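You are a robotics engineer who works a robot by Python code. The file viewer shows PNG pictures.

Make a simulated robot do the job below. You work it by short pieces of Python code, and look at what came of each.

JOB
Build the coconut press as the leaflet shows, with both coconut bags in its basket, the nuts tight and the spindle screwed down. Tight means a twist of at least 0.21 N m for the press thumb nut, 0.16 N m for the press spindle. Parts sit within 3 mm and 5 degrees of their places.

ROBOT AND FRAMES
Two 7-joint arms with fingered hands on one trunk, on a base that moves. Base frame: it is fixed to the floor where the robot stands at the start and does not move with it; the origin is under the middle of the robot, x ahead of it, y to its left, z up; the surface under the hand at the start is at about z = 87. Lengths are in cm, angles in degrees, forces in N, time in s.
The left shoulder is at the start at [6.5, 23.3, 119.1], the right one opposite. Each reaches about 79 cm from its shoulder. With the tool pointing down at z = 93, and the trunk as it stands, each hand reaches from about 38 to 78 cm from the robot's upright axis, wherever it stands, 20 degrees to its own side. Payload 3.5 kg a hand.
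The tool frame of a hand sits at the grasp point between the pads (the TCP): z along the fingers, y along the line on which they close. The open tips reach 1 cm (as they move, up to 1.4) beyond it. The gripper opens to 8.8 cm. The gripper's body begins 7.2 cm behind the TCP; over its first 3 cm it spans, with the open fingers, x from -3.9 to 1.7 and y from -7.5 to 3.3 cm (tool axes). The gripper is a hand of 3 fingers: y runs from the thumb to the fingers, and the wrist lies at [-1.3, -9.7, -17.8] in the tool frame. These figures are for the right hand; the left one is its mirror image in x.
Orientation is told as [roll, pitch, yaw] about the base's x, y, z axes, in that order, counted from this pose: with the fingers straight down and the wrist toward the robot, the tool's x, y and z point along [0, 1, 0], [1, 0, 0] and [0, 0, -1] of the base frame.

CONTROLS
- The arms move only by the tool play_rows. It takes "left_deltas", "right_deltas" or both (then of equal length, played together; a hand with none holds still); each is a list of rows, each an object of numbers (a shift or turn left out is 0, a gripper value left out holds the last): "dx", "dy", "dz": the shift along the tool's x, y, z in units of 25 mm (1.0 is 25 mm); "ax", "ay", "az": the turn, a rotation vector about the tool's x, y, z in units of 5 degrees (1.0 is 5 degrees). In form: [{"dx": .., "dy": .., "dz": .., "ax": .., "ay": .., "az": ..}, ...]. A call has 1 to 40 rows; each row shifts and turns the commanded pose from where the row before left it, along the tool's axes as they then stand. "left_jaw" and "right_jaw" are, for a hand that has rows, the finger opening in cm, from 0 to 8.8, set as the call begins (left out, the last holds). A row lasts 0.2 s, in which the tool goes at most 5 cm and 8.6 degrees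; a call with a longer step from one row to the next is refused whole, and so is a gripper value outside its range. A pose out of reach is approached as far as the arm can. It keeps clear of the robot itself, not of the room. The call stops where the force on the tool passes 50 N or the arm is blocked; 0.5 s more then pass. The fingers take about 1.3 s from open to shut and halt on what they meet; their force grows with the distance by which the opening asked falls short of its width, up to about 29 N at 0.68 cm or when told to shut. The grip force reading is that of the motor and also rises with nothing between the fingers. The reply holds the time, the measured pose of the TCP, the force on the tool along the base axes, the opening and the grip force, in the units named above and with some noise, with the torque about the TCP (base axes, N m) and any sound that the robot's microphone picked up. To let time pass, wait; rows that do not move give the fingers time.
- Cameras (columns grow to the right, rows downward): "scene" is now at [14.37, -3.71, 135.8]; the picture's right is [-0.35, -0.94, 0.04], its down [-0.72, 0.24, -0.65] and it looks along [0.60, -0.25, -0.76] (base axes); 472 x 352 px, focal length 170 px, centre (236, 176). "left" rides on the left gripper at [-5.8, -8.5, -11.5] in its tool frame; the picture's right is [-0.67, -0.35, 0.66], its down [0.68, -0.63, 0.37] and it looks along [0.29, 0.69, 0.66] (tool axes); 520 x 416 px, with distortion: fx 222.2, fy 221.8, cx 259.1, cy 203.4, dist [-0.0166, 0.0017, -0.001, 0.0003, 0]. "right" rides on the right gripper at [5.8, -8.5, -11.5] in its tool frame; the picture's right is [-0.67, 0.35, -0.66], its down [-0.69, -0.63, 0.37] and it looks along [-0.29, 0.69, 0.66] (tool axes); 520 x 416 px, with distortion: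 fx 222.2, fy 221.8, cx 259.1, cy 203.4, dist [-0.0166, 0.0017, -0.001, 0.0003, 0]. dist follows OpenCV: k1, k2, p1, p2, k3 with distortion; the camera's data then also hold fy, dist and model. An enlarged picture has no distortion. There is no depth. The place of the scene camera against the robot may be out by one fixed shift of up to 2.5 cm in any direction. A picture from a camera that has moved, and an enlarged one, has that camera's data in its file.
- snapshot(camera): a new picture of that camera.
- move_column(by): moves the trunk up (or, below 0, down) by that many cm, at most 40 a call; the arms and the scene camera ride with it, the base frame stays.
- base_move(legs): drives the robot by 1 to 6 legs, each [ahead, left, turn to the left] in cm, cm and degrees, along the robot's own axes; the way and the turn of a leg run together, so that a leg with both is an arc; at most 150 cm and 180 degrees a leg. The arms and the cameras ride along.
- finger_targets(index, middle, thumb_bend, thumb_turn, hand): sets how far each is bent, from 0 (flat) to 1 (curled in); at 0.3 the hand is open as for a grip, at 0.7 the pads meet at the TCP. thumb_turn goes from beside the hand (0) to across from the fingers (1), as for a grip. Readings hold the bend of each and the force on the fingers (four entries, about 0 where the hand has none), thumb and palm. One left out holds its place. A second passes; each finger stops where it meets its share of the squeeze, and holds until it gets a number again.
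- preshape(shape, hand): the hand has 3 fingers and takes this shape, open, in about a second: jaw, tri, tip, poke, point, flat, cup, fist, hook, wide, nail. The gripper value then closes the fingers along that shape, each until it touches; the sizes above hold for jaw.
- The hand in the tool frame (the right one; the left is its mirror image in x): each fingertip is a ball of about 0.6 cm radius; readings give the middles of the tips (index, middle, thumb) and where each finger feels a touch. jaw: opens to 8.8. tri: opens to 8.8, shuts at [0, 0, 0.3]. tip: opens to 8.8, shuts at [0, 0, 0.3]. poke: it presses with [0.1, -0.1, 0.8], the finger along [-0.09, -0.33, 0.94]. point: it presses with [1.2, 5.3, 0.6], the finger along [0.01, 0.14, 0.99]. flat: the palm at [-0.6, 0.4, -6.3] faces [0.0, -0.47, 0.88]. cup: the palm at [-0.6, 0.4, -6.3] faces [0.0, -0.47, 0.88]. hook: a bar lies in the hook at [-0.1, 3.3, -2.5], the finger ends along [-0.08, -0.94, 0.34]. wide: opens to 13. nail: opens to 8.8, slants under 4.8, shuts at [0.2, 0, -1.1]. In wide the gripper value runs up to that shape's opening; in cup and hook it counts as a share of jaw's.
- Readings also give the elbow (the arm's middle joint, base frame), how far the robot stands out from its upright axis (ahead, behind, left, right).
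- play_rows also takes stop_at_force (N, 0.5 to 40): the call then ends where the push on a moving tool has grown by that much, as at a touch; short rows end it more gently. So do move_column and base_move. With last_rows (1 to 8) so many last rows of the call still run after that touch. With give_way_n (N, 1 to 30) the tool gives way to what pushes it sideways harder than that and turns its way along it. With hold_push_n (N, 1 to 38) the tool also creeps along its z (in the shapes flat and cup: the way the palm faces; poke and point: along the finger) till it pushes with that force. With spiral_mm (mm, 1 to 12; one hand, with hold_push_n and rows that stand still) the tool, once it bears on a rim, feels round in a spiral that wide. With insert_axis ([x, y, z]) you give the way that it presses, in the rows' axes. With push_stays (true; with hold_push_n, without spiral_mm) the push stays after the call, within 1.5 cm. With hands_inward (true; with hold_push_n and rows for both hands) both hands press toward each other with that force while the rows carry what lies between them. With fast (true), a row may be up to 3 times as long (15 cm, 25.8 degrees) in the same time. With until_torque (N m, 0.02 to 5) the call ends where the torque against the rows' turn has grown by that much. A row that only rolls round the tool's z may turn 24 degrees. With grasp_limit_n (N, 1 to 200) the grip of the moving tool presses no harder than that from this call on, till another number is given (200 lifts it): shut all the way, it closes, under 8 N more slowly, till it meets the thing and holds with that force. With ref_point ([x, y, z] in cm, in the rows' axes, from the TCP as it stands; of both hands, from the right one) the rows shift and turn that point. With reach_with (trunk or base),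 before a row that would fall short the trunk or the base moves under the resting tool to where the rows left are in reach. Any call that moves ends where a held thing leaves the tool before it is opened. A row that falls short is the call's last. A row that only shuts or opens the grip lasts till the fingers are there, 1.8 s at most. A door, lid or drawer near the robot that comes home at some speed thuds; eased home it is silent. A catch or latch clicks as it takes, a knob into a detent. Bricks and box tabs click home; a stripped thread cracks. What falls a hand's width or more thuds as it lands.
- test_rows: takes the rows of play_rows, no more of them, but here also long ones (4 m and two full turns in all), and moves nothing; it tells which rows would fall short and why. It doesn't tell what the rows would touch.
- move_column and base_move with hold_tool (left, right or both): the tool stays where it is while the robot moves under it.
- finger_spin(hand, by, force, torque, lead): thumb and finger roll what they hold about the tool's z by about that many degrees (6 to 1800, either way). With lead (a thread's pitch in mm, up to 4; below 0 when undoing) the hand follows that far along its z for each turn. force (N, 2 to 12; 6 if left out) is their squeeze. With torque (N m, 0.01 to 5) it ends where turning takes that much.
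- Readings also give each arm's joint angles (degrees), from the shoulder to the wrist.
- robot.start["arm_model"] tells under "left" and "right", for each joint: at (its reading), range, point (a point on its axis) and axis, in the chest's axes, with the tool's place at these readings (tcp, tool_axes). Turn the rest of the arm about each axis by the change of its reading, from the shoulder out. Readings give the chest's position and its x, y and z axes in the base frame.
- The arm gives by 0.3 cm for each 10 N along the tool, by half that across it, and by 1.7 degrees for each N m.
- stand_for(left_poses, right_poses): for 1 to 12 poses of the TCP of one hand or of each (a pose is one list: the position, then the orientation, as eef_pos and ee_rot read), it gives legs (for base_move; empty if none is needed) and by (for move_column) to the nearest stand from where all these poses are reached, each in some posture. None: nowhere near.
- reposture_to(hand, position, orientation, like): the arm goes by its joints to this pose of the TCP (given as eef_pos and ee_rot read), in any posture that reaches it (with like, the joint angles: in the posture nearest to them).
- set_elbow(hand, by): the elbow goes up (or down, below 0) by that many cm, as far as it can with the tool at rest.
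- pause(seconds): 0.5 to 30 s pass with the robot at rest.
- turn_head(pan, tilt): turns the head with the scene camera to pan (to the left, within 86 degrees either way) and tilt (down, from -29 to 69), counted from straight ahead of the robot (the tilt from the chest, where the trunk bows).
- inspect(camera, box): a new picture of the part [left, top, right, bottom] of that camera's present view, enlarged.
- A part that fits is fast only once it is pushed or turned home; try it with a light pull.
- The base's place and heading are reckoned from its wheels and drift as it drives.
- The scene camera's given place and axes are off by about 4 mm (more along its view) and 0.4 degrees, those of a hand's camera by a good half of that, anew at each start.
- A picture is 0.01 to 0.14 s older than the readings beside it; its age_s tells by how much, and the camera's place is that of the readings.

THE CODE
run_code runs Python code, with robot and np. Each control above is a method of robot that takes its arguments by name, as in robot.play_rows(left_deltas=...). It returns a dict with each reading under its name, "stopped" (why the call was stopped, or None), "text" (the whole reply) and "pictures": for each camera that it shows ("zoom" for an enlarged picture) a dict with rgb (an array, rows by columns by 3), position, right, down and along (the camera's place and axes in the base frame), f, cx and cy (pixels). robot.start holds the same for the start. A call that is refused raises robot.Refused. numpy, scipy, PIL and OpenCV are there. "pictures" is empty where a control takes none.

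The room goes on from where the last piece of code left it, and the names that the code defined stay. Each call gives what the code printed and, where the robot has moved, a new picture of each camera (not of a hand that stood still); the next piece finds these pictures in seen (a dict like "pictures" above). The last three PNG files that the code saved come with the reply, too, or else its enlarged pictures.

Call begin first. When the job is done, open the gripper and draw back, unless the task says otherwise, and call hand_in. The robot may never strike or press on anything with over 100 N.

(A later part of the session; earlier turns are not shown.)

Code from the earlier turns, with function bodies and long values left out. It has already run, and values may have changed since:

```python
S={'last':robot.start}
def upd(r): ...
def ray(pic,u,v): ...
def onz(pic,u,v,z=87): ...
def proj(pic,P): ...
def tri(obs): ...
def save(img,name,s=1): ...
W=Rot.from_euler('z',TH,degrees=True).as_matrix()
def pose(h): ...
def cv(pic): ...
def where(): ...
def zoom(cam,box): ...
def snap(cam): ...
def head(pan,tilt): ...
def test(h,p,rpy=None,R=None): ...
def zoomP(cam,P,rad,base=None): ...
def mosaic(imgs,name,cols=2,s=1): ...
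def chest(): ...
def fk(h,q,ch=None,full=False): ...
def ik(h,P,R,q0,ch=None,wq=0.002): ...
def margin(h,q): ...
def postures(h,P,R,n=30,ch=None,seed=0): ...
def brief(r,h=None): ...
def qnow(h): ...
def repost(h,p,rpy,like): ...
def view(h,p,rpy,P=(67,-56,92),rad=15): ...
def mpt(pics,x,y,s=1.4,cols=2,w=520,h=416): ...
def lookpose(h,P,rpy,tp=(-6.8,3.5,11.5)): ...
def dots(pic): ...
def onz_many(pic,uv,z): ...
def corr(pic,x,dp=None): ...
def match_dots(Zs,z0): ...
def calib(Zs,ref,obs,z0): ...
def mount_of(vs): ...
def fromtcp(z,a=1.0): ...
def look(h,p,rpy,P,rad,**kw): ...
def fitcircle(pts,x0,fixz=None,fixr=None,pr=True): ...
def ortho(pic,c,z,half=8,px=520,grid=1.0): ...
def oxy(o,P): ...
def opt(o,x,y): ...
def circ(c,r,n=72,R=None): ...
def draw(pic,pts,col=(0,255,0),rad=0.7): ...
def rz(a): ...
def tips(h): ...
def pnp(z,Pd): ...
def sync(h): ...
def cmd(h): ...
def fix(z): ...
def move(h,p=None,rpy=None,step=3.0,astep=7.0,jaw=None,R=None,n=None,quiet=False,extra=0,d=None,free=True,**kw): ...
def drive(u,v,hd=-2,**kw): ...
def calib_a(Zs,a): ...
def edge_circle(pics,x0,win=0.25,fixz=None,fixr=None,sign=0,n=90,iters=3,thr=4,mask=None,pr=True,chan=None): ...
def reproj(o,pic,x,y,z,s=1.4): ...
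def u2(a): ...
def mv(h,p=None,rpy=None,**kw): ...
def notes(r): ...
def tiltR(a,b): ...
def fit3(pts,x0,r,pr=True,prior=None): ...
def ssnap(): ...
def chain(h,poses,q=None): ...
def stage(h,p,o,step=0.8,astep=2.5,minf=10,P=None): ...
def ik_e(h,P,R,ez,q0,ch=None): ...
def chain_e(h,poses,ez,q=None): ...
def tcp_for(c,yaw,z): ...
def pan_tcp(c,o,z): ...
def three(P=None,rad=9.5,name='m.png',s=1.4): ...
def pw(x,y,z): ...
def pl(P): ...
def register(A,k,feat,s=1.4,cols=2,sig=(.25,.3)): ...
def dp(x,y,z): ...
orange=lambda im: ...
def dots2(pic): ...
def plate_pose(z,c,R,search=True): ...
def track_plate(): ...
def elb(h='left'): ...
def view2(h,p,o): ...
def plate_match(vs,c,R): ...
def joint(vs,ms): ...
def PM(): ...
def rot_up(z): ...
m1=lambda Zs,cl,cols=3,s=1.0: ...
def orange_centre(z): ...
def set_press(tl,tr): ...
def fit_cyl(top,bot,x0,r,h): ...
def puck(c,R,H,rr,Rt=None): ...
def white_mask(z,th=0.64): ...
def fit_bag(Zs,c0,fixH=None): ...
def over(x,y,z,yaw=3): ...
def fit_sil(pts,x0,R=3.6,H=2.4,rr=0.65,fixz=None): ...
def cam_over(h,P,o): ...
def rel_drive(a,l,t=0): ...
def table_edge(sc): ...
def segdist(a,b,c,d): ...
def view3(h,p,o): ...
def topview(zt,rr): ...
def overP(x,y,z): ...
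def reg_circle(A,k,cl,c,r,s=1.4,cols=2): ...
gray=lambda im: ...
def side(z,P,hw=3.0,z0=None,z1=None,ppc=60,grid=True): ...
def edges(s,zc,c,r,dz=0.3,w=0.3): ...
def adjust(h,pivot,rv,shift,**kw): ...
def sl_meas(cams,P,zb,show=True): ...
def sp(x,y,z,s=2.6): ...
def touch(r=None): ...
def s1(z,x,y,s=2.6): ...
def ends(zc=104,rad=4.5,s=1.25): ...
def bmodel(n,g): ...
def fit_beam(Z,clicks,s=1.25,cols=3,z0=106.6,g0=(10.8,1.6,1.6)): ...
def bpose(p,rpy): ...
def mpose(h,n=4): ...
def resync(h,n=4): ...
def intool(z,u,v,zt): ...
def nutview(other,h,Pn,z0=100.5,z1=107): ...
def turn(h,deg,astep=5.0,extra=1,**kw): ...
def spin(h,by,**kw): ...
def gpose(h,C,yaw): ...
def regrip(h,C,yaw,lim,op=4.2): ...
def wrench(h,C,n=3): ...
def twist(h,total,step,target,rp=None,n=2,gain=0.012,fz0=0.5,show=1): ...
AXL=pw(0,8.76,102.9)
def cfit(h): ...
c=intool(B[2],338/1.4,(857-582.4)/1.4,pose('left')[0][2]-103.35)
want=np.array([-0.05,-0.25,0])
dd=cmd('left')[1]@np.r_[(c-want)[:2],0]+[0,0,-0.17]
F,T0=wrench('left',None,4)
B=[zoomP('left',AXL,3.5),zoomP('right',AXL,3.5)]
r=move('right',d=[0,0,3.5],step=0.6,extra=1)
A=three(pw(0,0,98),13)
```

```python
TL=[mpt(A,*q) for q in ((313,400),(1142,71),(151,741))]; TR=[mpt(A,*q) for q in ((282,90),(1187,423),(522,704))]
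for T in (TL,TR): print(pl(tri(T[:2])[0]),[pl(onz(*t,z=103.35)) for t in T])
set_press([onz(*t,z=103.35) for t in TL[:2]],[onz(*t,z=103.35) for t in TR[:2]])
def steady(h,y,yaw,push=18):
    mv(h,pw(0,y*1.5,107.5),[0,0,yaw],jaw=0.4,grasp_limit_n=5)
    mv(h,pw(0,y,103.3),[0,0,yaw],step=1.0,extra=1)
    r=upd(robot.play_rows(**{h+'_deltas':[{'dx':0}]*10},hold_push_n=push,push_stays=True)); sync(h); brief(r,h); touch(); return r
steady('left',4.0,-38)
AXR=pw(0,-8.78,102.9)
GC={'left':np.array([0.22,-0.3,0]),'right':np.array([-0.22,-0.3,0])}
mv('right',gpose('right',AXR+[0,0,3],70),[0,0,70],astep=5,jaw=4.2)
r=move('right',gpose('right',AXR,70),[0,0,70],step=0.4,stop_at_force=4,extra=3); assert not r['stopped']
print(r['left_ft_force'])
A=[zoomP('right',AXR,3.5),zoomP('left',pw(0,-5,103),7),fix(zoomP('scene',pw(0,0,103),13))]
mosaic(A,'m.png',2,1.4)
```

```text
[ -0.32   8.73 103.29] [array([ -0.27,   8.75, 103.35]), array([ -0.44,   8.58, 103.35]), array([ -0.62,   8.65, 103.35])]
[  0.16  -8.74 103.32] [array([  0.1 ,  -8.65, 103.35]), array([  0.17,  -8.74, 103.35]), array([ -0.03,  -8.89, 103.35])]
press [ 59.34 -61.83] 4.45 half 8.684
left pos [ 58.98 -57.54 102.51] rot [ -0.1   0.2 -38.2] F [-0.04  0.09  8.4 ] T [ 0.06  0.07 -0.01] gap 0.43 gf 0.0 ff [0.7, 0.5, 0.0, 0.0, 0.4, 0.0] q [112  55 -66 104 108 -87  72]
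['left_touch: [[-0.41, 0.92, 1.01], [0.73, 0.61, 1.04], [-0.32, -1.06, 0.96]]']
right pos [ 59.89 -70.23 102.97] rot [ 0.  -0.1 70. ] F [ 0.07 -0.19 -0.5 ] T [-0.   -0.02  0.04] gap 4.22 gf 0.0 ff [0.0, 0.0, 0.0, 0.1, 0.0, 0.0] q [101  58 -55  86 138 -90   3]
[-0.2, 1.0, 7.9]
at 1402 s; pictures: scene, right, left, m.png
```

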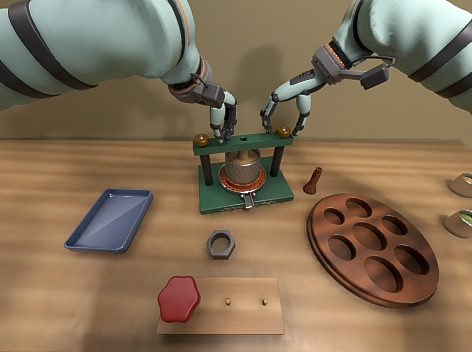

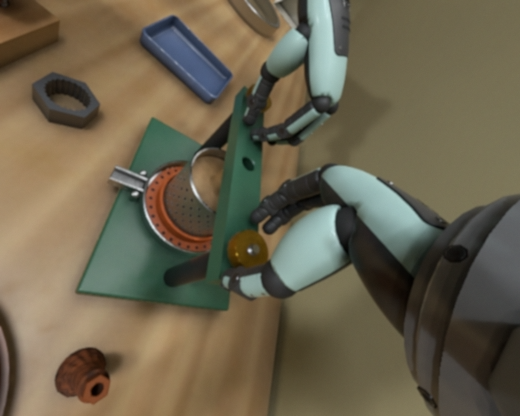

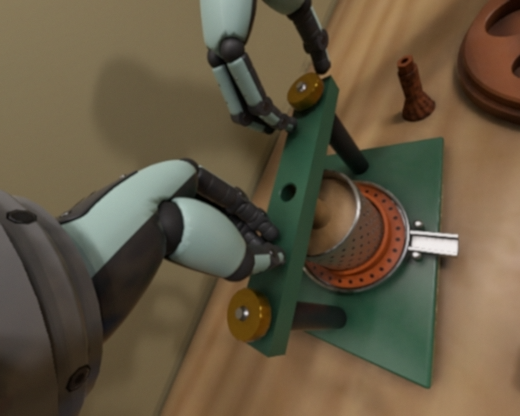

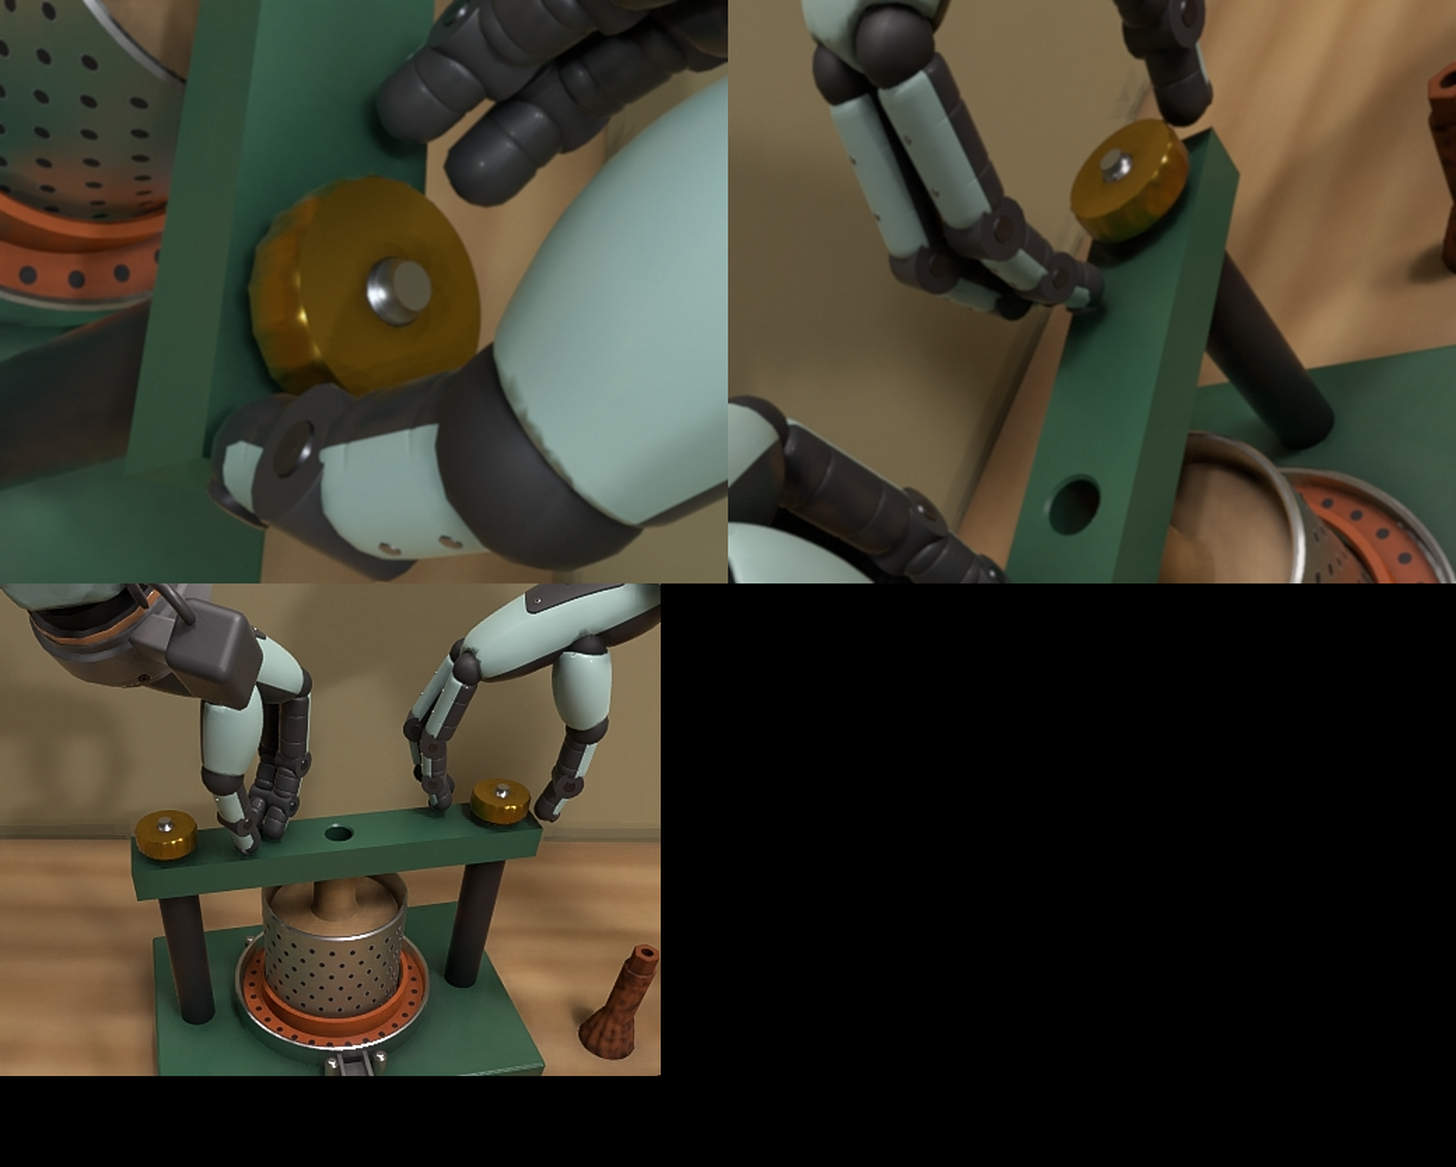

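```python
r=upd(robot.play_rows(left_deltas=[{'dx':0}]*15,hold_push_n=18,push_stays=True)); brief(r,'left'); touch()
c=intool(A[0],412/1.4,285/1.4,pose('right')[0][2]-103.35); print(c)
want=np.array([-0.22,-0.25,0]); dd=cmd('right')[1]@np.r_[(c-want)[:2],0]+[0,0,-0.05]; print(dd)
r=move('right',d=dd,n=2,extra=1,free=False,quiet=True)
r=move('right',jaw=0,n=1,extra=5,grasp_limit_n=14,free=False); touch(); print(r['right_fingertips'], r['left_ft_force'])
print(cfit('right'),wrench('right',None,3))
B=[zoomP('right',AXR,3.5),zoomP('left',AXR,3.5)]
mosaic(B,'m.png',2,1.4)
```

```text
left pos [ 58.87 -57.65 102.52] rot [ -0.1   0.2 -38.2] F [-0.34  0.62  7.6 ] T [0.12 0.08 0.05] gap 0.43 gf 0.1 ff [0.7, 0.3, 0.0, 0.0, 0.4, 0.0] q [112  55 -66 104 108 -87  72]
['left_touch: [[-0.39, 0.88, 1.01], -, [-0.28, -1.19, 1.03]]']
[-0.24 -0.17 -0.38]
[ 0.05  0.06 -0.05]
right pos [ 59.84 -69.97 103.1 ] rot [ 0.1 -0.1 70.3] F [-5.66  1.73  2.6 ] T [-0.2   0.04 -0.06] gap 0.68 gf 14.2 ff [5.8, 5.5, 0.0, 0.1, 13.8, 0.0] q [102  58 -55  86 138 -90   4]
['left_touch: [[-0.47, 0.93, 1.0], [0.56, 0.61, 0.94], [-0.28, -1.21, 0.96]]', 'right_touch: [[0.95, 0.39, 0.39], [-0.89, 0.96, 0.55], [0.16, -1.86, 0.22]]']
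[[0.9, 0.42, 0.34], [-0.81, 0.91, 0.41], [0.34, -1.99, 0.3]] [-0.1, 0.1, 8.8]
[-0.31 -0.43] (array([-2.6 , -0.94,  3.17]), array([-0.02, -0.01,  0.02]))
at 1411 s; pictures: scene, right, m.png
```

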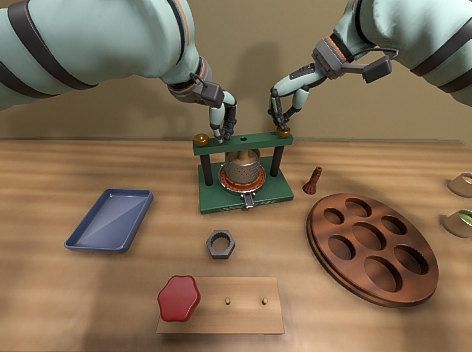

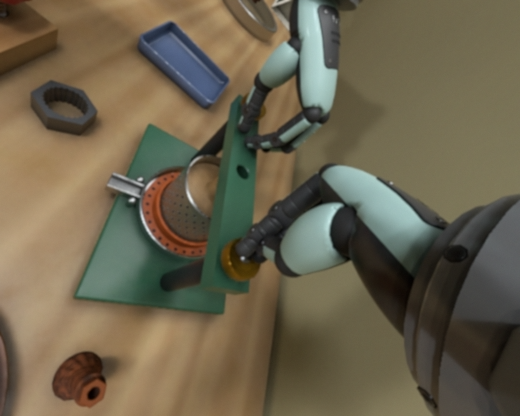

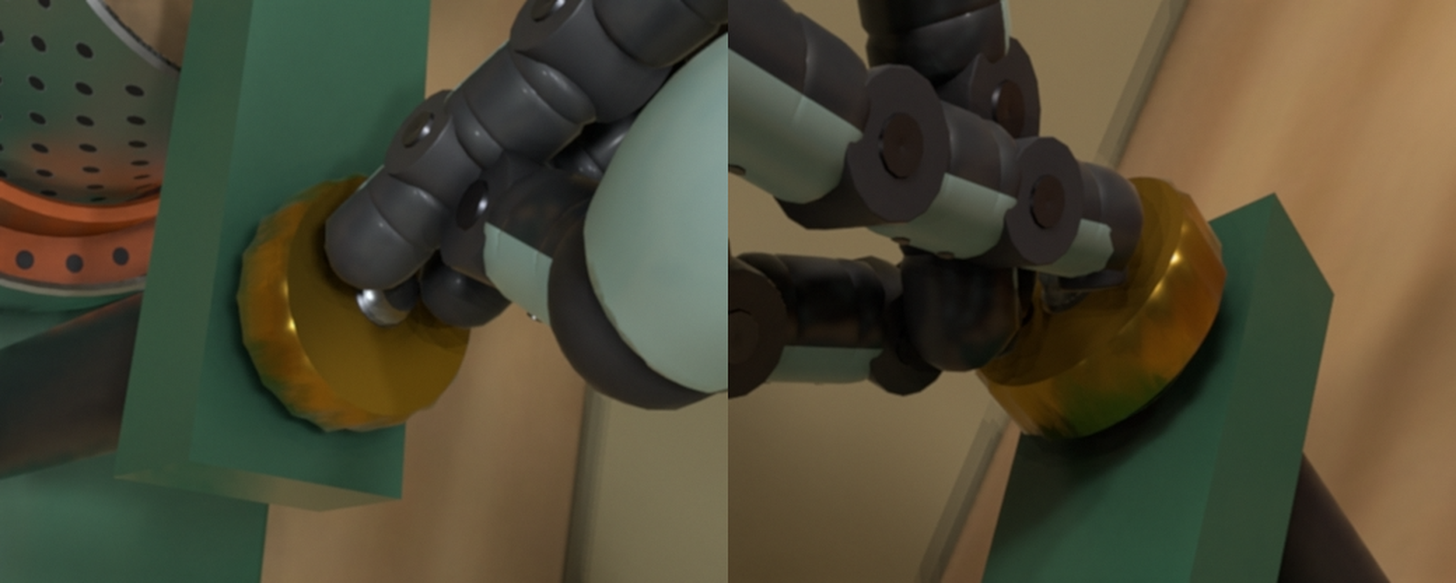

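```python
def st(h):
    r=S['last']; print('  pos',pl(pose(h)[0]),'F',W@np.array(r[h+'_ft_force']),'Tz',round((W@np.array(r[h+'_ft_torque']))[2],2),'gap',r[h+'_finger_gap'],'gf',r[h+'_finger_force'],'ff',r[h+'_finger forces'],'tips',r[h+'_fingertips'],[l[len(h)+1:] for l in r['text'].split('\n') if l.startswith(h+'_touch')])
st('right'); print(pl(cmd('right')[0]))
r=move('right',jaw=4.0,n=1,extra=5,free=False,quiet=True); st('right')
B=[zoomP('right',AXR,3.5),zoomP('left',AXR,3.5)]
Ss=[side(fix(B[1]),pw(0,-8.78,103.3),3.5,100.5,106,80),side(fix(zoomP('scene',AXR,3)),pw(0,-8.78,103.3),3.5,100.5,106,80)]
mosaic(B+Ss,'m.png',2,1.4)
```

```text
pos [ -0.04  -8.07 103.91] F [-1.22  0.4   0.3 ] Tz 0.01 gap 0.0 gf 13.8 ff [0.1, 0.1, 0.0, 0.0, 0.0, 0.1] tips [[0.41, -0.7, -0.01], [-0.99, -0.08, 0.09], [-0.25, 0.76, -0.55]] []
[ -0.04  -8.07 103.91]
  pos [ -0.15  -8.01 103.77] F [ 0.42 -0.27 -0.1 ] Tz 0.03 gap 3.99 gf 0.1 ff [0.0, 0.0, 0.0, 0.0, 0.1, 0.0] tips [[0.54, 2.56, 0.41], [-0.92, 2.64, 0.35], [0.03, -2.67, 0.3]] []
at 1413 s; pictures: scene, right, m.png
```

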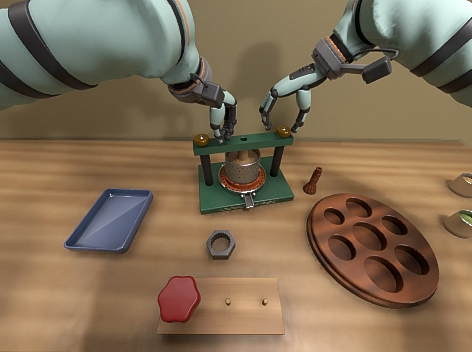

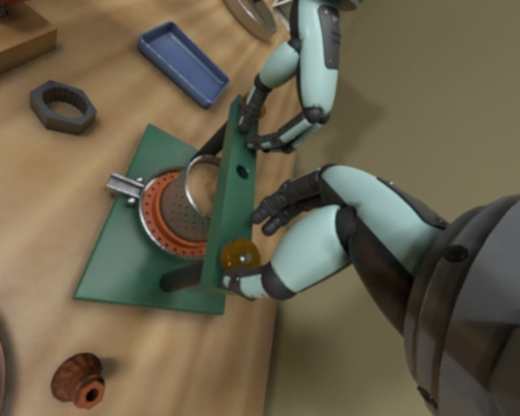

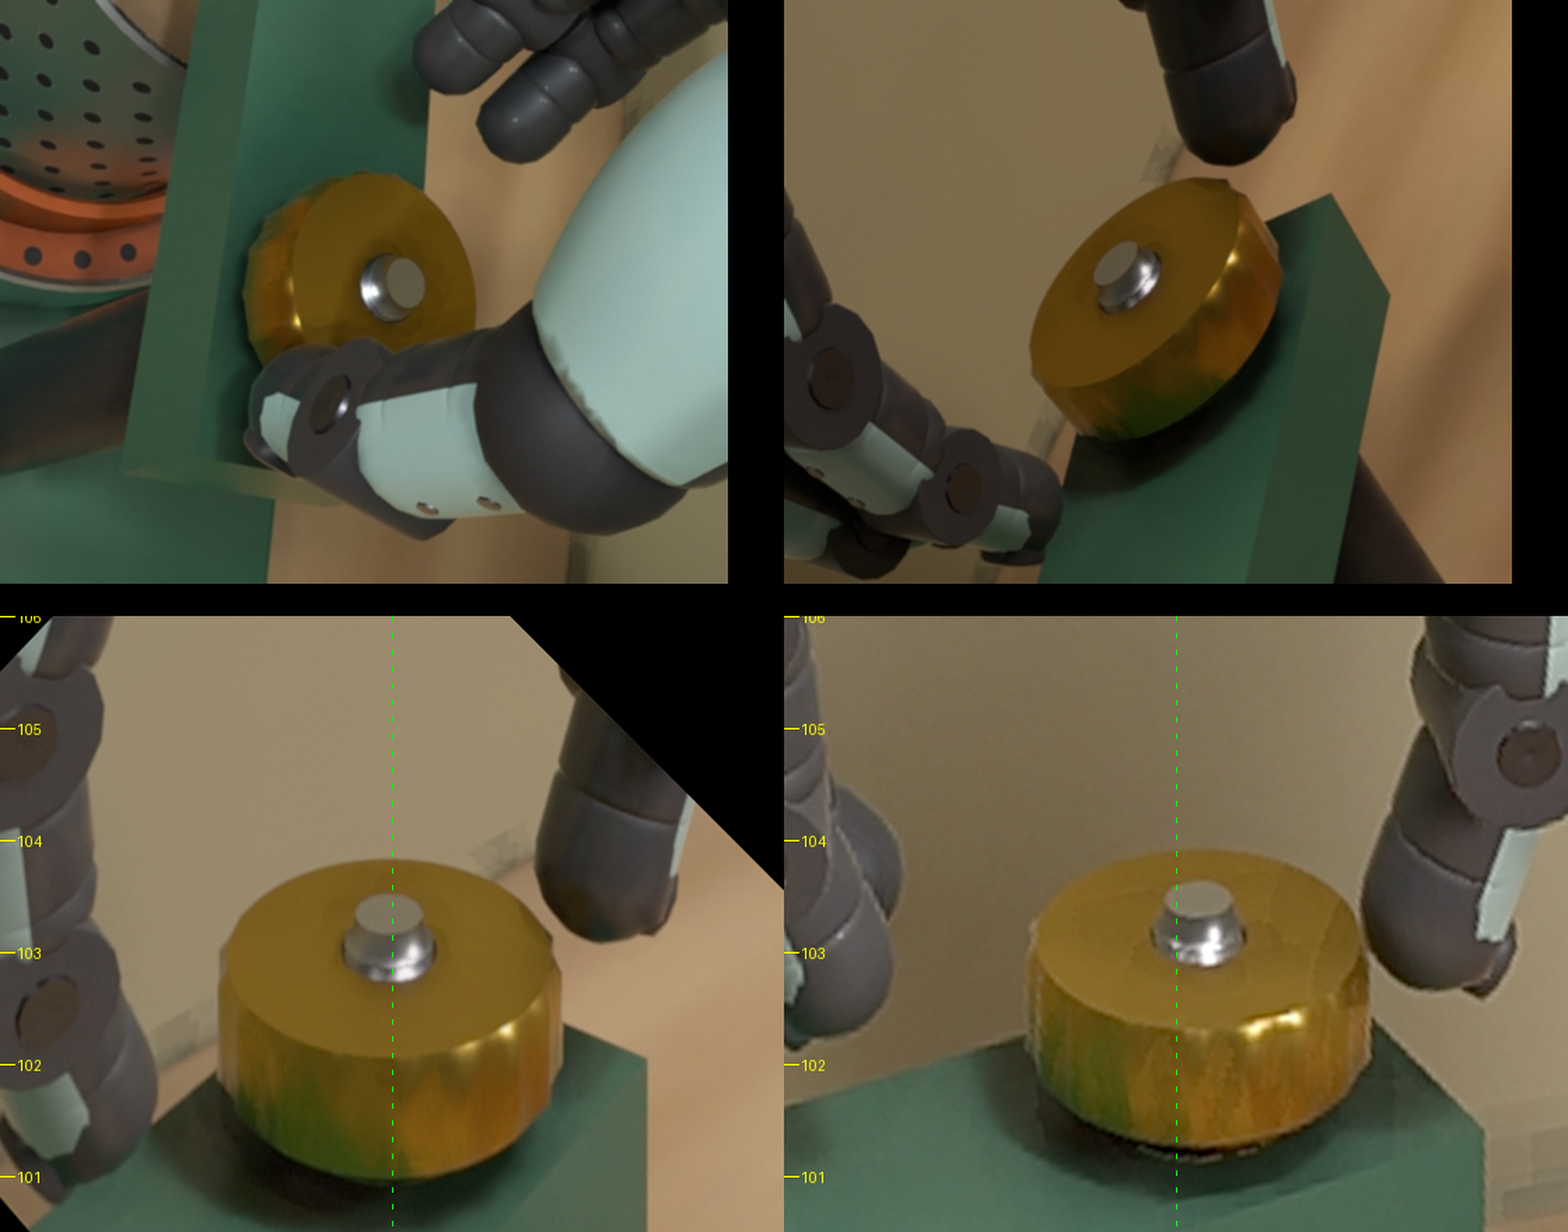

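```python
resync('right',1)
r=move('right',gpose('right',pw(0,-8.76,102.8),70),[0,0,70],step=0.25,stop_at_force=4,extra=3); st('right')
z=zoomP('right',AXR,3.5); mosaic([z],'m.png',1,1.4)
```

```text
right pos [ 59.79 -70.11 103.01] rot [ 0.2 -0.4 70.1] F [ 0.02 -0.63 -0.8 ] T [ 0.   -0.04  0.01] gap 3.99 gf 0.0 ff [0.0, 0.0, 0.0, 0.0, 0.0, 0.0] q [101  58 -55  86 138 -90   4]
  pos [ -0.19  -8.29 103.01] F [ 0.02 -0.63 -0.8 ] Tz 0.01 gap 3.99 gf 0.0 ff [0.0, 0.0, 0.0, 0.0, 0.0, 0.0] tips [[0.54, 2.56, 0.41], [-0.92, 2.64, 0.35], [0.03, -2.67, 0.3]] []
at 1415 s; pictures: scene, right, m.png
```

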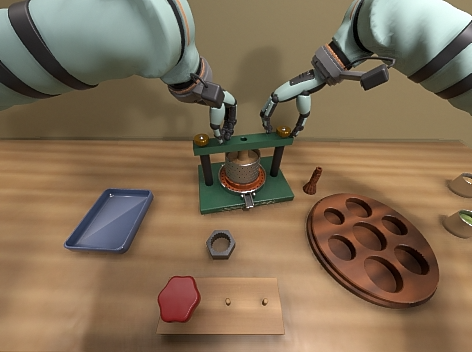

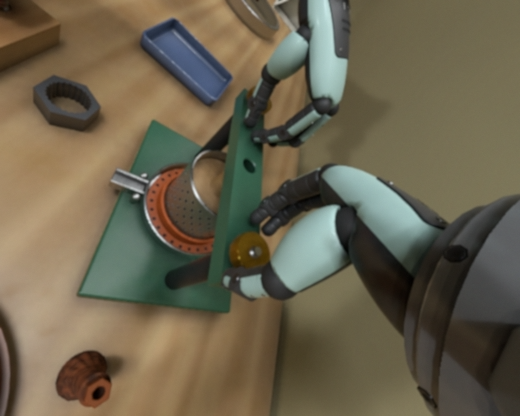

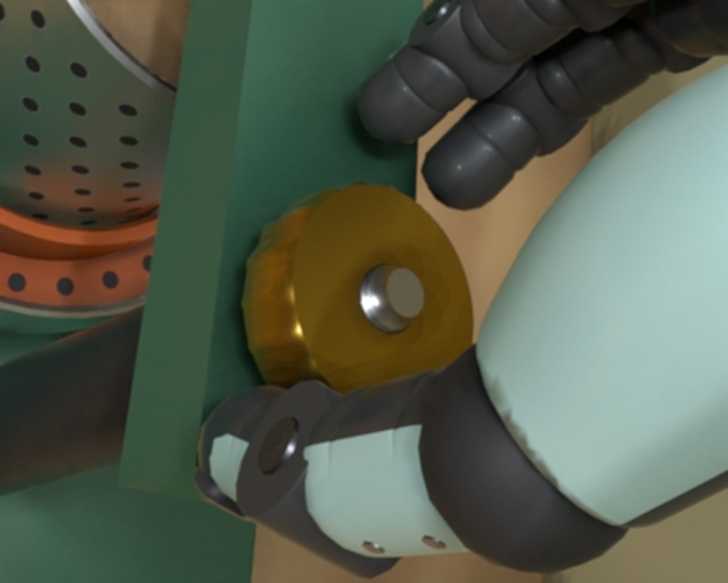

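```python
print(intool(z,405/1.4,292/1.4,pose('right')[0][2]-103.35))
r=move('right',d=[0,0,-0.7],step=0.05,stop_at_force=2,extra=3,free=False); st('right')
zt=pose('right')[0][2]
r=move('right',d=[0,0,0.17],n=2,extra=2,free=False,quiet=True); st('right')
z=zoomP('right',AXR,3.5); mosaic([z],'m.png',1,1.4)
```

```text
[-0.47 -0.16 -0.34]
right pos [ 59.84 -70.14 102.51] rot [ 0.3 -0.5 70.1] F [1.18 1.4  5.7 ] T [-0.06 -0.02  0.02] gap 4.09 gf 0.1 ff [0.6, 0.8, 0.1, 0.0, 0.1, 0.0] q [100  58 -54  86 137 -90   3]
  pos [ -0.14  -8.33 102.51] F [1.18 1.4  5.7 ] Tz 0.02 gap 4.09 gf 0.1 ff [0.6, 0.8, 0.1, 0.0, 0.1, 0.0] tips [[0.55, 2.66, 0.32], [-0.92, 2.64, 0.35], [0.03, -2.67, 0.3]] ['touch: [[0.77, 2.79, 1.01], [-0.7, 2.47, 0.91], -]']
  pos [ -0.09  -8.34 102.53] F [ 2.82  0.73 11.9 ] Tz 0.0 gap 4.07 gf 0.1 ff [0.0, 0.0, 0.0, 0.0, 0.1, 0.0] tips [[0.55, 2.66, 0.32], [-0.92, 2.64, 0.35], [0.03, -2.67, 0.3]] []
at 1420 s; pictures: scene, right, m.png
```

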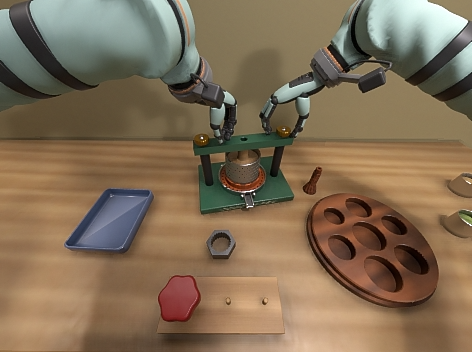

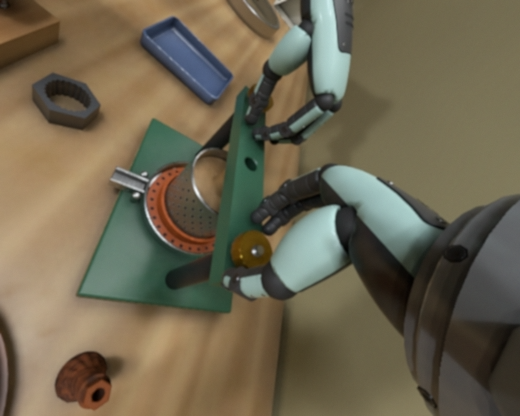

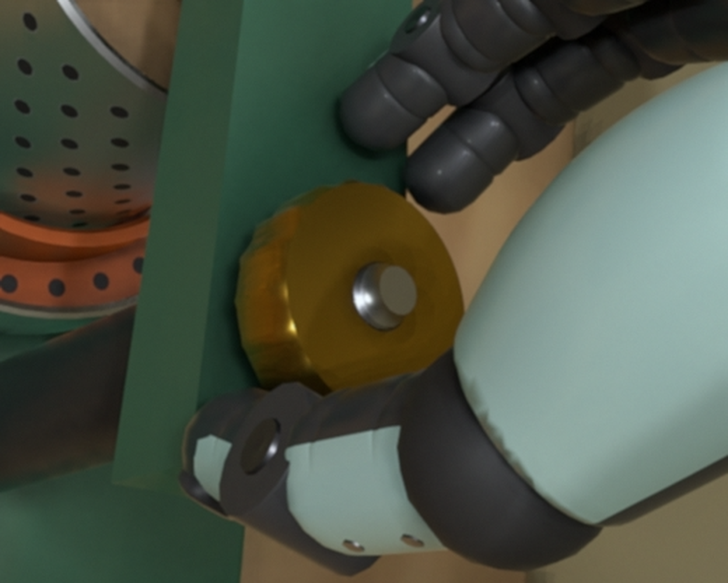

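```python
for k in range(4):
    r=move('right',d=[0,0,0.15],n=1,extra=2,free=False,quiet=True); st('right'); print('   left F',W@np.array(r['left_ft_force']),'chest',r['chest position'])
    if r['right_ft_force'][2]<1.0: break
z=zoomP('right',AXR,3.5); mosaic([z],'m.png',1,1.4)
```

```text
pos [ -0.09  -8.41 102.63] F [ 1.63 -0.35  7.6 ] Tz -0.03 gap 4.06 gf 0.1 ff [0.0, 0.1, 0.1, 0.0, 0.0, 0.1] tips [[0.49, 2.61, 0.42], [-0.92, 2.64, 0.35], [0.03, -2.67, 0.3]] []
   left F [-3.07  3.65 27.6 ] chest [-10.55, -55.08, 105.25]
  pos [  0.03  -8.44 102.55] F [0.29 0.64 4.1 ] Tz 0.02 gap 4.04 gf 0.1 ff [0.1, 0.0, 0.0, 0.0, 0.0, 0.0] tips [[0.49, 2.61, 0.42], [-0.92, 2.64, 0.35], [0.03, -2.67, 0.3]] []
   left F [-3.44  4.05 28.2 ] chest [-10.53, -55.09, 105.25]
  pos [ -0.08  -8.48 102.71] F [ 0.57 -0.11 -0.8 ] Tz 0.01 gap 4.03 gf 0.2 ff [0.0, 0.1, 0.0, 0.0, 0.0, 0.0] tips [[0.49, 2.61, 0.42], [-0.92, 2.64, 0.35], [0.03, -2.67, 0.3]] []
   left F [0.  0.  7.9] chest [-10.51, -55.12, 105.25]
at 1422 s; pictures: scene, m.png
```

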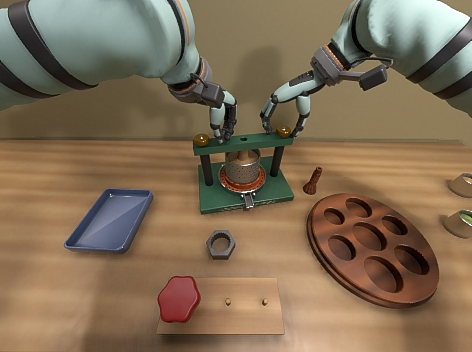

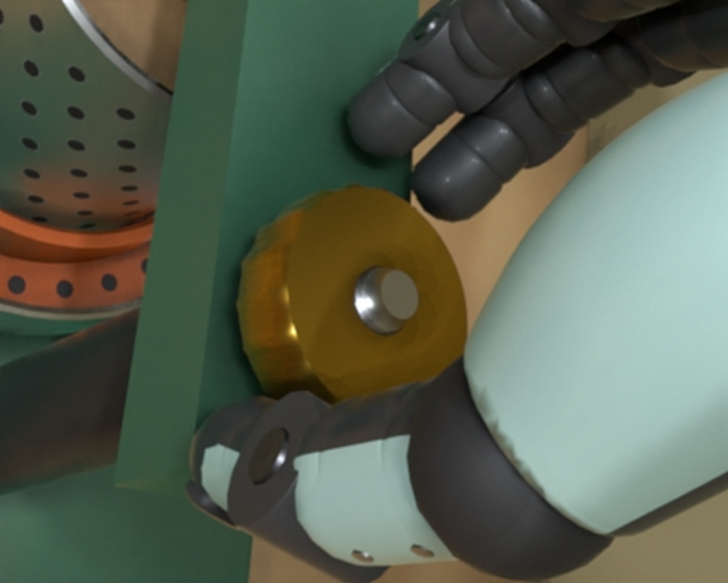

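```python
c=intool(z,399/1.4,292/1.4,-0.65); print(c)
want=np.array([-0.2,-0.25,0]); dd=cmd('right')[1]@np.r_[(c-want)[:2],0]+[0,0,0.08]; print(dd)
r=move('right',d=dd,n=2,extra=2,free=False,quiet=True); st('right')
for g in (2.7,2.3,1.95):
    r=move('right',jaw=g,n=1,extra=2,grasp_limit_n=200,free=False,quiet=True); st('right')
z=zoomP('right',AXR,3.5); mosaic([z,zoomP('left',AXR,3.5)],'m.png',2,1.4)
```

```text
[-0.29 -0.21 -0.65]
[0.1  0.01 0.08]
  pos [  0.03  -8.63 102.76] F [-0.44  0.05 -0.1 ] Tz -0.01 gap 4.03 gf 0.1 ff [0.0, 0.0, 0.0, 0.1, 0.1, 0.0] tips [[0.49, 2.61, 0.42], [-0.92, 2.64, 0.35], [0.03, -2.67, 0.3]] []
  pos [ -0.1   -8.53 102.85] F [-4.53 -1.59  7.  ] Tz 0.07 gap 2.72 gf 0.1 ff [0.1, 0.0, 0.0, 0.0, 0.0, 0.1] tips [[0.48, 1.87, 0.31], [-0.88, 2.01, 0.41], [0.14, -1.99, 0.22]] []
  pos [ -0.09  -8.53 102.86] F [-2.46  0.58  4.9 ] Tz 0.07 gap 2.11 gf 2.1 ff [0.0, 0.0, 0.0, 0.1, 0.0, 0.0] tips [[0.51, 1.53, 0.27], [-0.89, 1.65, 0.31], [0.08, -1.93, 0.37]] []
  pos [ -0.06  -8.55 102.84] F [-0.7   0.16  4.4 ] Tz 0.02 gap 1.94 gf 2.3 ff [0.0, 0.1, 0.1, 0.0, 0.0, 0.0] tips [[0.49, 1.44, 0.26], [-0.99, 1.5, 0.24], [0.17, -1.85, 0.27]] []
at 1427 s; pictures: scene, right, m.png
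```

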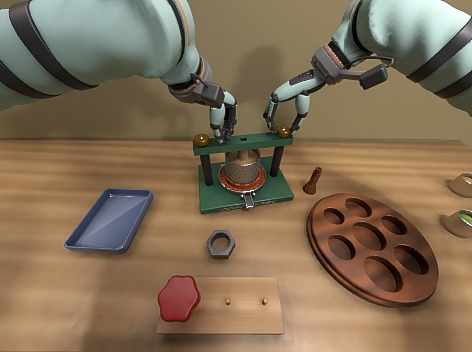

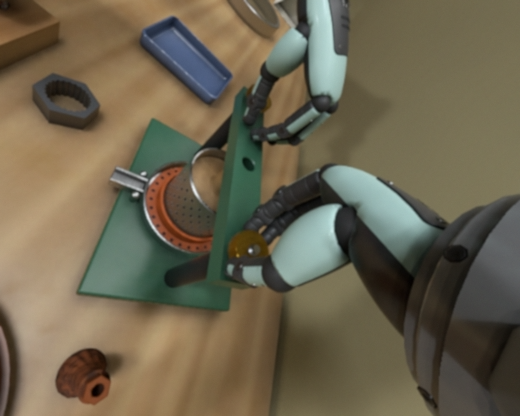

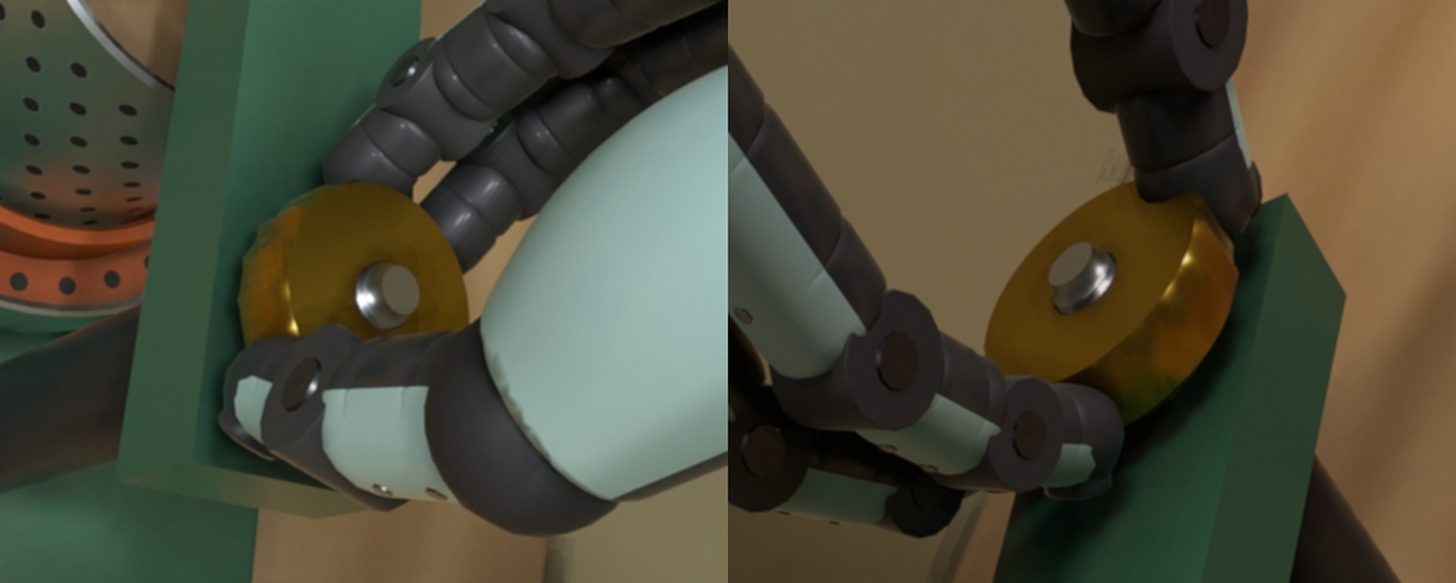

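```python
r=move('right',jaw=3.6,n=1,extra=2,free=False,quiet=True); st('right')
r=move('right',d=[0,0,0.2],n=2,extra=2,free=False,quiet=True); st('right')
for g in (3.0,2.65,2.3,1.95):
    r=move('right',jaw=g,n=1,extra=2,free=False,quiet=True); st('right')
print(r['left_ft_force'])
z=zoomP('right',AXR,3.5); mosaic([z,zoomP('left',AXR,3.5)],'m.png',2,1.4)
```

```text
pos [  0.    -8.54 102.89] F [-0.83  0.22  0.3 ] Tz 0.0 gap 3.46 gf 0.1 ff [0.1, 0.0, 0.1, 0.0, 0.0, 0.1] tips [[0.61, 2.42, 0.3], [-0.9, 2.4, 0.38], [-0.03, -2.5, 0.3]] []
  pos [  0.02  -8.5  102.98] F [0.28 0.11 0.7 ] Tz -0.01 gap 3.49 gf 0.1 ff [0.0, 0.1, 0.1, 0.0, 0.0, 0.1] tips [[0.61, 2.42, 0.3], [-0.9, 2.4, 0.38], [-0.03, -2.5, 0.3]] []
  pos [  0.    -8.51 103.02] F [-1.66 -0.41  0.7 ] Tz 0.01 gap 2.95 gf 0.0 ff [0.0, 0.1, 0.0, 0.1, 0.1, 0.0] tips [[0.44, 2.12, 0.38], [-0.88, 2.11, 0.29], [0.15, -2.41, 0.33]] []
  pos [  0.05  -8.47 103.02] F [-4.16 -1.45  5.  ] Tz 0.02 gap 2.75 gf 0.0 ff [0.0, 0.0, 0.1, 0.0, 0.0, 0.1] tips [[0.42, 1.89, 0.27], [-0.83, 1.87, 0.3], [0.09, -2.15, 0.21]] []
  pos [  0.04  -8.52 102.98] F [-2.8  -1.37  5.1 ] Tz 0.03 gap 2.15 gf 1.9 ff [0.0, 0.0, 0.0, 0.1, 0.0, 0.0] tips [[0.52, 1.55, 0.32], [-0.93, 1.61, 0.29], [0.11, -1.9, 0.32]] []
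  pos [  0.06  -8.49 102.98] F [-2.31 -0.11  4.3 ] Tz 0.06 gap 1.84 gf 0.7 ff [0.0, 0.1, 0.0, 0.1, 0.0, 0.0] tips [[0.5, 1.49, 0.41], [-0.92, 1.5, 0.28], [0.08, -1.92, 0.3]] []
[-1.7, 5.5, 26.9]
at 1434 s; pictures: scene, m.png
```

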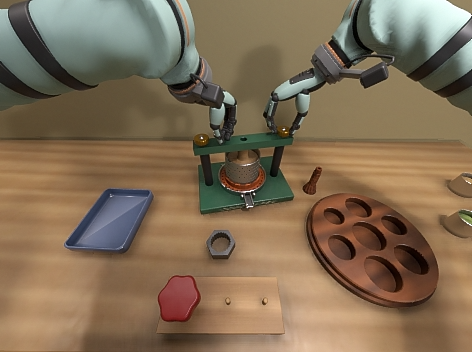

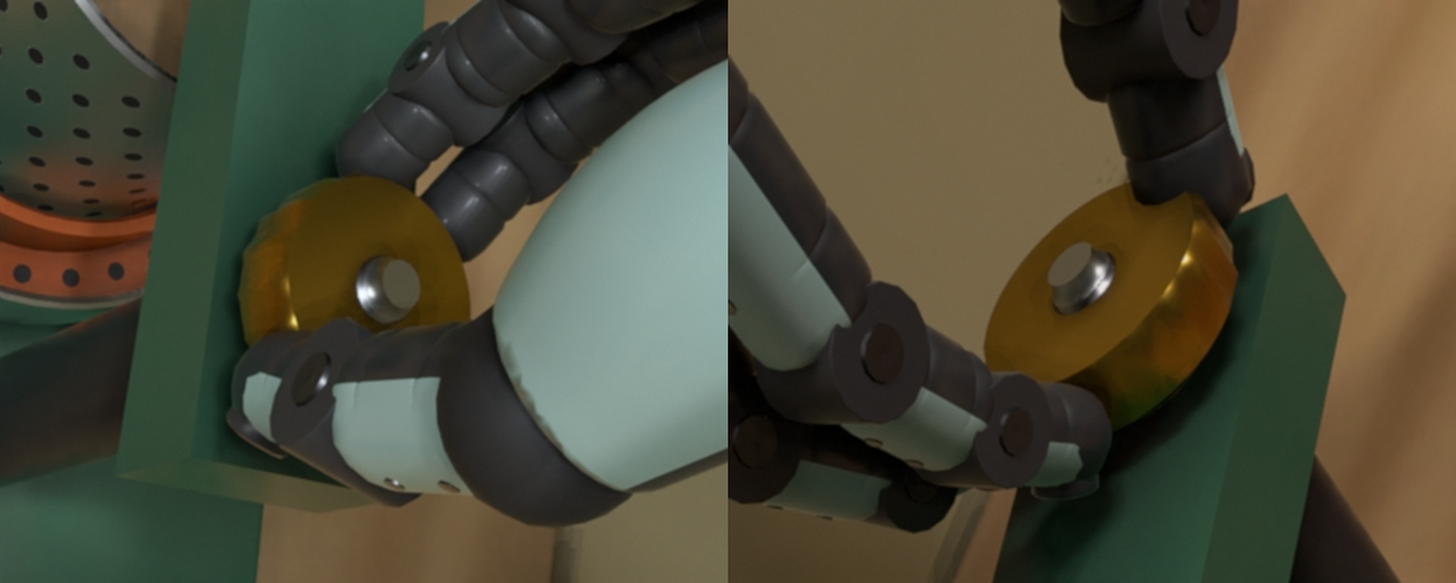

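```python
r=move('right',jaw=3.8,n=1,extra=2,free=False,quiet=True); st('right')
sync('left'); r=move('left',d=[0,0,3.5],step=0.6,extra=1); st('left')
mv('left',pw(1,14,107),[0,0,-66],extra=2,jaw=4.2); st('right')
z=zoomP('right',AXR,3.5)
for g in (3.0,2.65,2.3,1.95):
    r=move('right',jaw=g,n=1,extra=2,free=False,quiet=True); st('right')
mosaic([z,zoomP('right',AXR,3.5),zoomP('left',AXR,3.5)],'m.png',2,1.4)
```

```text
pos [  0.16  -8.49 103.01] F [-0.28 -0.11  0.2 ] Tz 0.05 gap 3.73 gf 0.0 ff [0.1, 0.0, 0.0, 0.0, 0.1, 0.0] tips [[0.52, 2.56, 0.47], [-0.96, 2.49, 0.32], [0.07, -2.59, 0.16]] []
left pos [ 59.04 -57.7  105.09] rot [  0.    0.2 -38.2] F [ 0.32  0.01 -0.4 ] T [0.01 0.01 0.  ] gap 0.4 gf 0.0 ff [0.0, 0.1, 0.0, 0.0, 0.0, 0.0] q [115  55 -66 102 112 -90  71]
  pos [  0.02   4.14 105.09] F [ 0.32  0.01 -0.4 ] Tz 0.0 gap 0.4 gf 0.0 ff [0.0, 0.1, 0.0, 0.0, 0.0, 0.0] tips [[-0.52, 0.76, 0.26], [0.84, 0.82, 0.29], [-0.04, -0.85, 0.31]] []
  pos [  0.16  -8.47 102.97] F [-0.63 -0.02 -1.4 ] Tz -0.01 gap 3.75 gf 0.1 ff [0.1, 0.0, 0.0, 0.0, 0.0, 0.1] tips [[0.52, 2.56, 0.47], [-0.96, 2.49, 0.32], [0.07, -2.59, 0.16]] []
  pos [  0.1   -8.45 103.  ] F [-1.34 -1.57  0.2 ] Tz -0.01 gap 3.01 gf 0.0 ff [0.1, 0.0, 0.1, 0.1, 2.1, 0.0] tips [[0.48, 2.02, 0.33], [-0.92, 2.1, 0.24], [0.03, -2.37, 0.34]] ['touch: [-, -, [-0.03, -1.93, 0.32]]']
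  pos [  0.12  -8.65 103.06] F [-1.9  -4.34  0.8 ] Tz -0.01 gap 2.73 gf 1.9 ff [0.1, 0.0, 0.1, 0.0, 4.5, 0.0] tips [[0.49, 1.79, 0.27], [-0.95, 1.87, 0.34], [-0.02, -2.22, 0.27]] ['touch: [-, -, [-0.1, -1.77, 0.29]]']
STOPPED stopped in row 1 (right hand): the held thing left the tool; the commanded pose is now the measured one
  pos [ -0.03  -8.72 102.89] F [-3.25 -5.59 -0.1 ] Tz -0.02 gap 2.29 gf 26.5 ff [13.4, 6.1, 0.0, 0.0, 25.2, 0.0] tips [[0.44, 1.65, 0.18], [-0.93, 1.6, 0.22], [0.16, -1.95, 0.18]] ['touch: [[0.27, 1.33, 0.25], [-0.8, 1.33, 0.18], [0.04, -1.6, 0.23]]']
  pos [  0.2   -8.75 103.02] F [-2.27 -4.48  1.9 ] Tz -0.02 gap 2.37 gf 16.2 ff [5.6, 1.8, 0.0, 0.1, 12.3, 0.0] tips [[0.52, 1.66, 0.36], [-0.98, 1.58, 0.18], [0.1, -2.16, 0.29]] ['touch: [[0.38, 1.24, 0.29], [-0.76, 1.21, 0.22], [-0.04, -1.7, 0.33]]']
at 1444 s; pictures: scene, right, left, m.png
```

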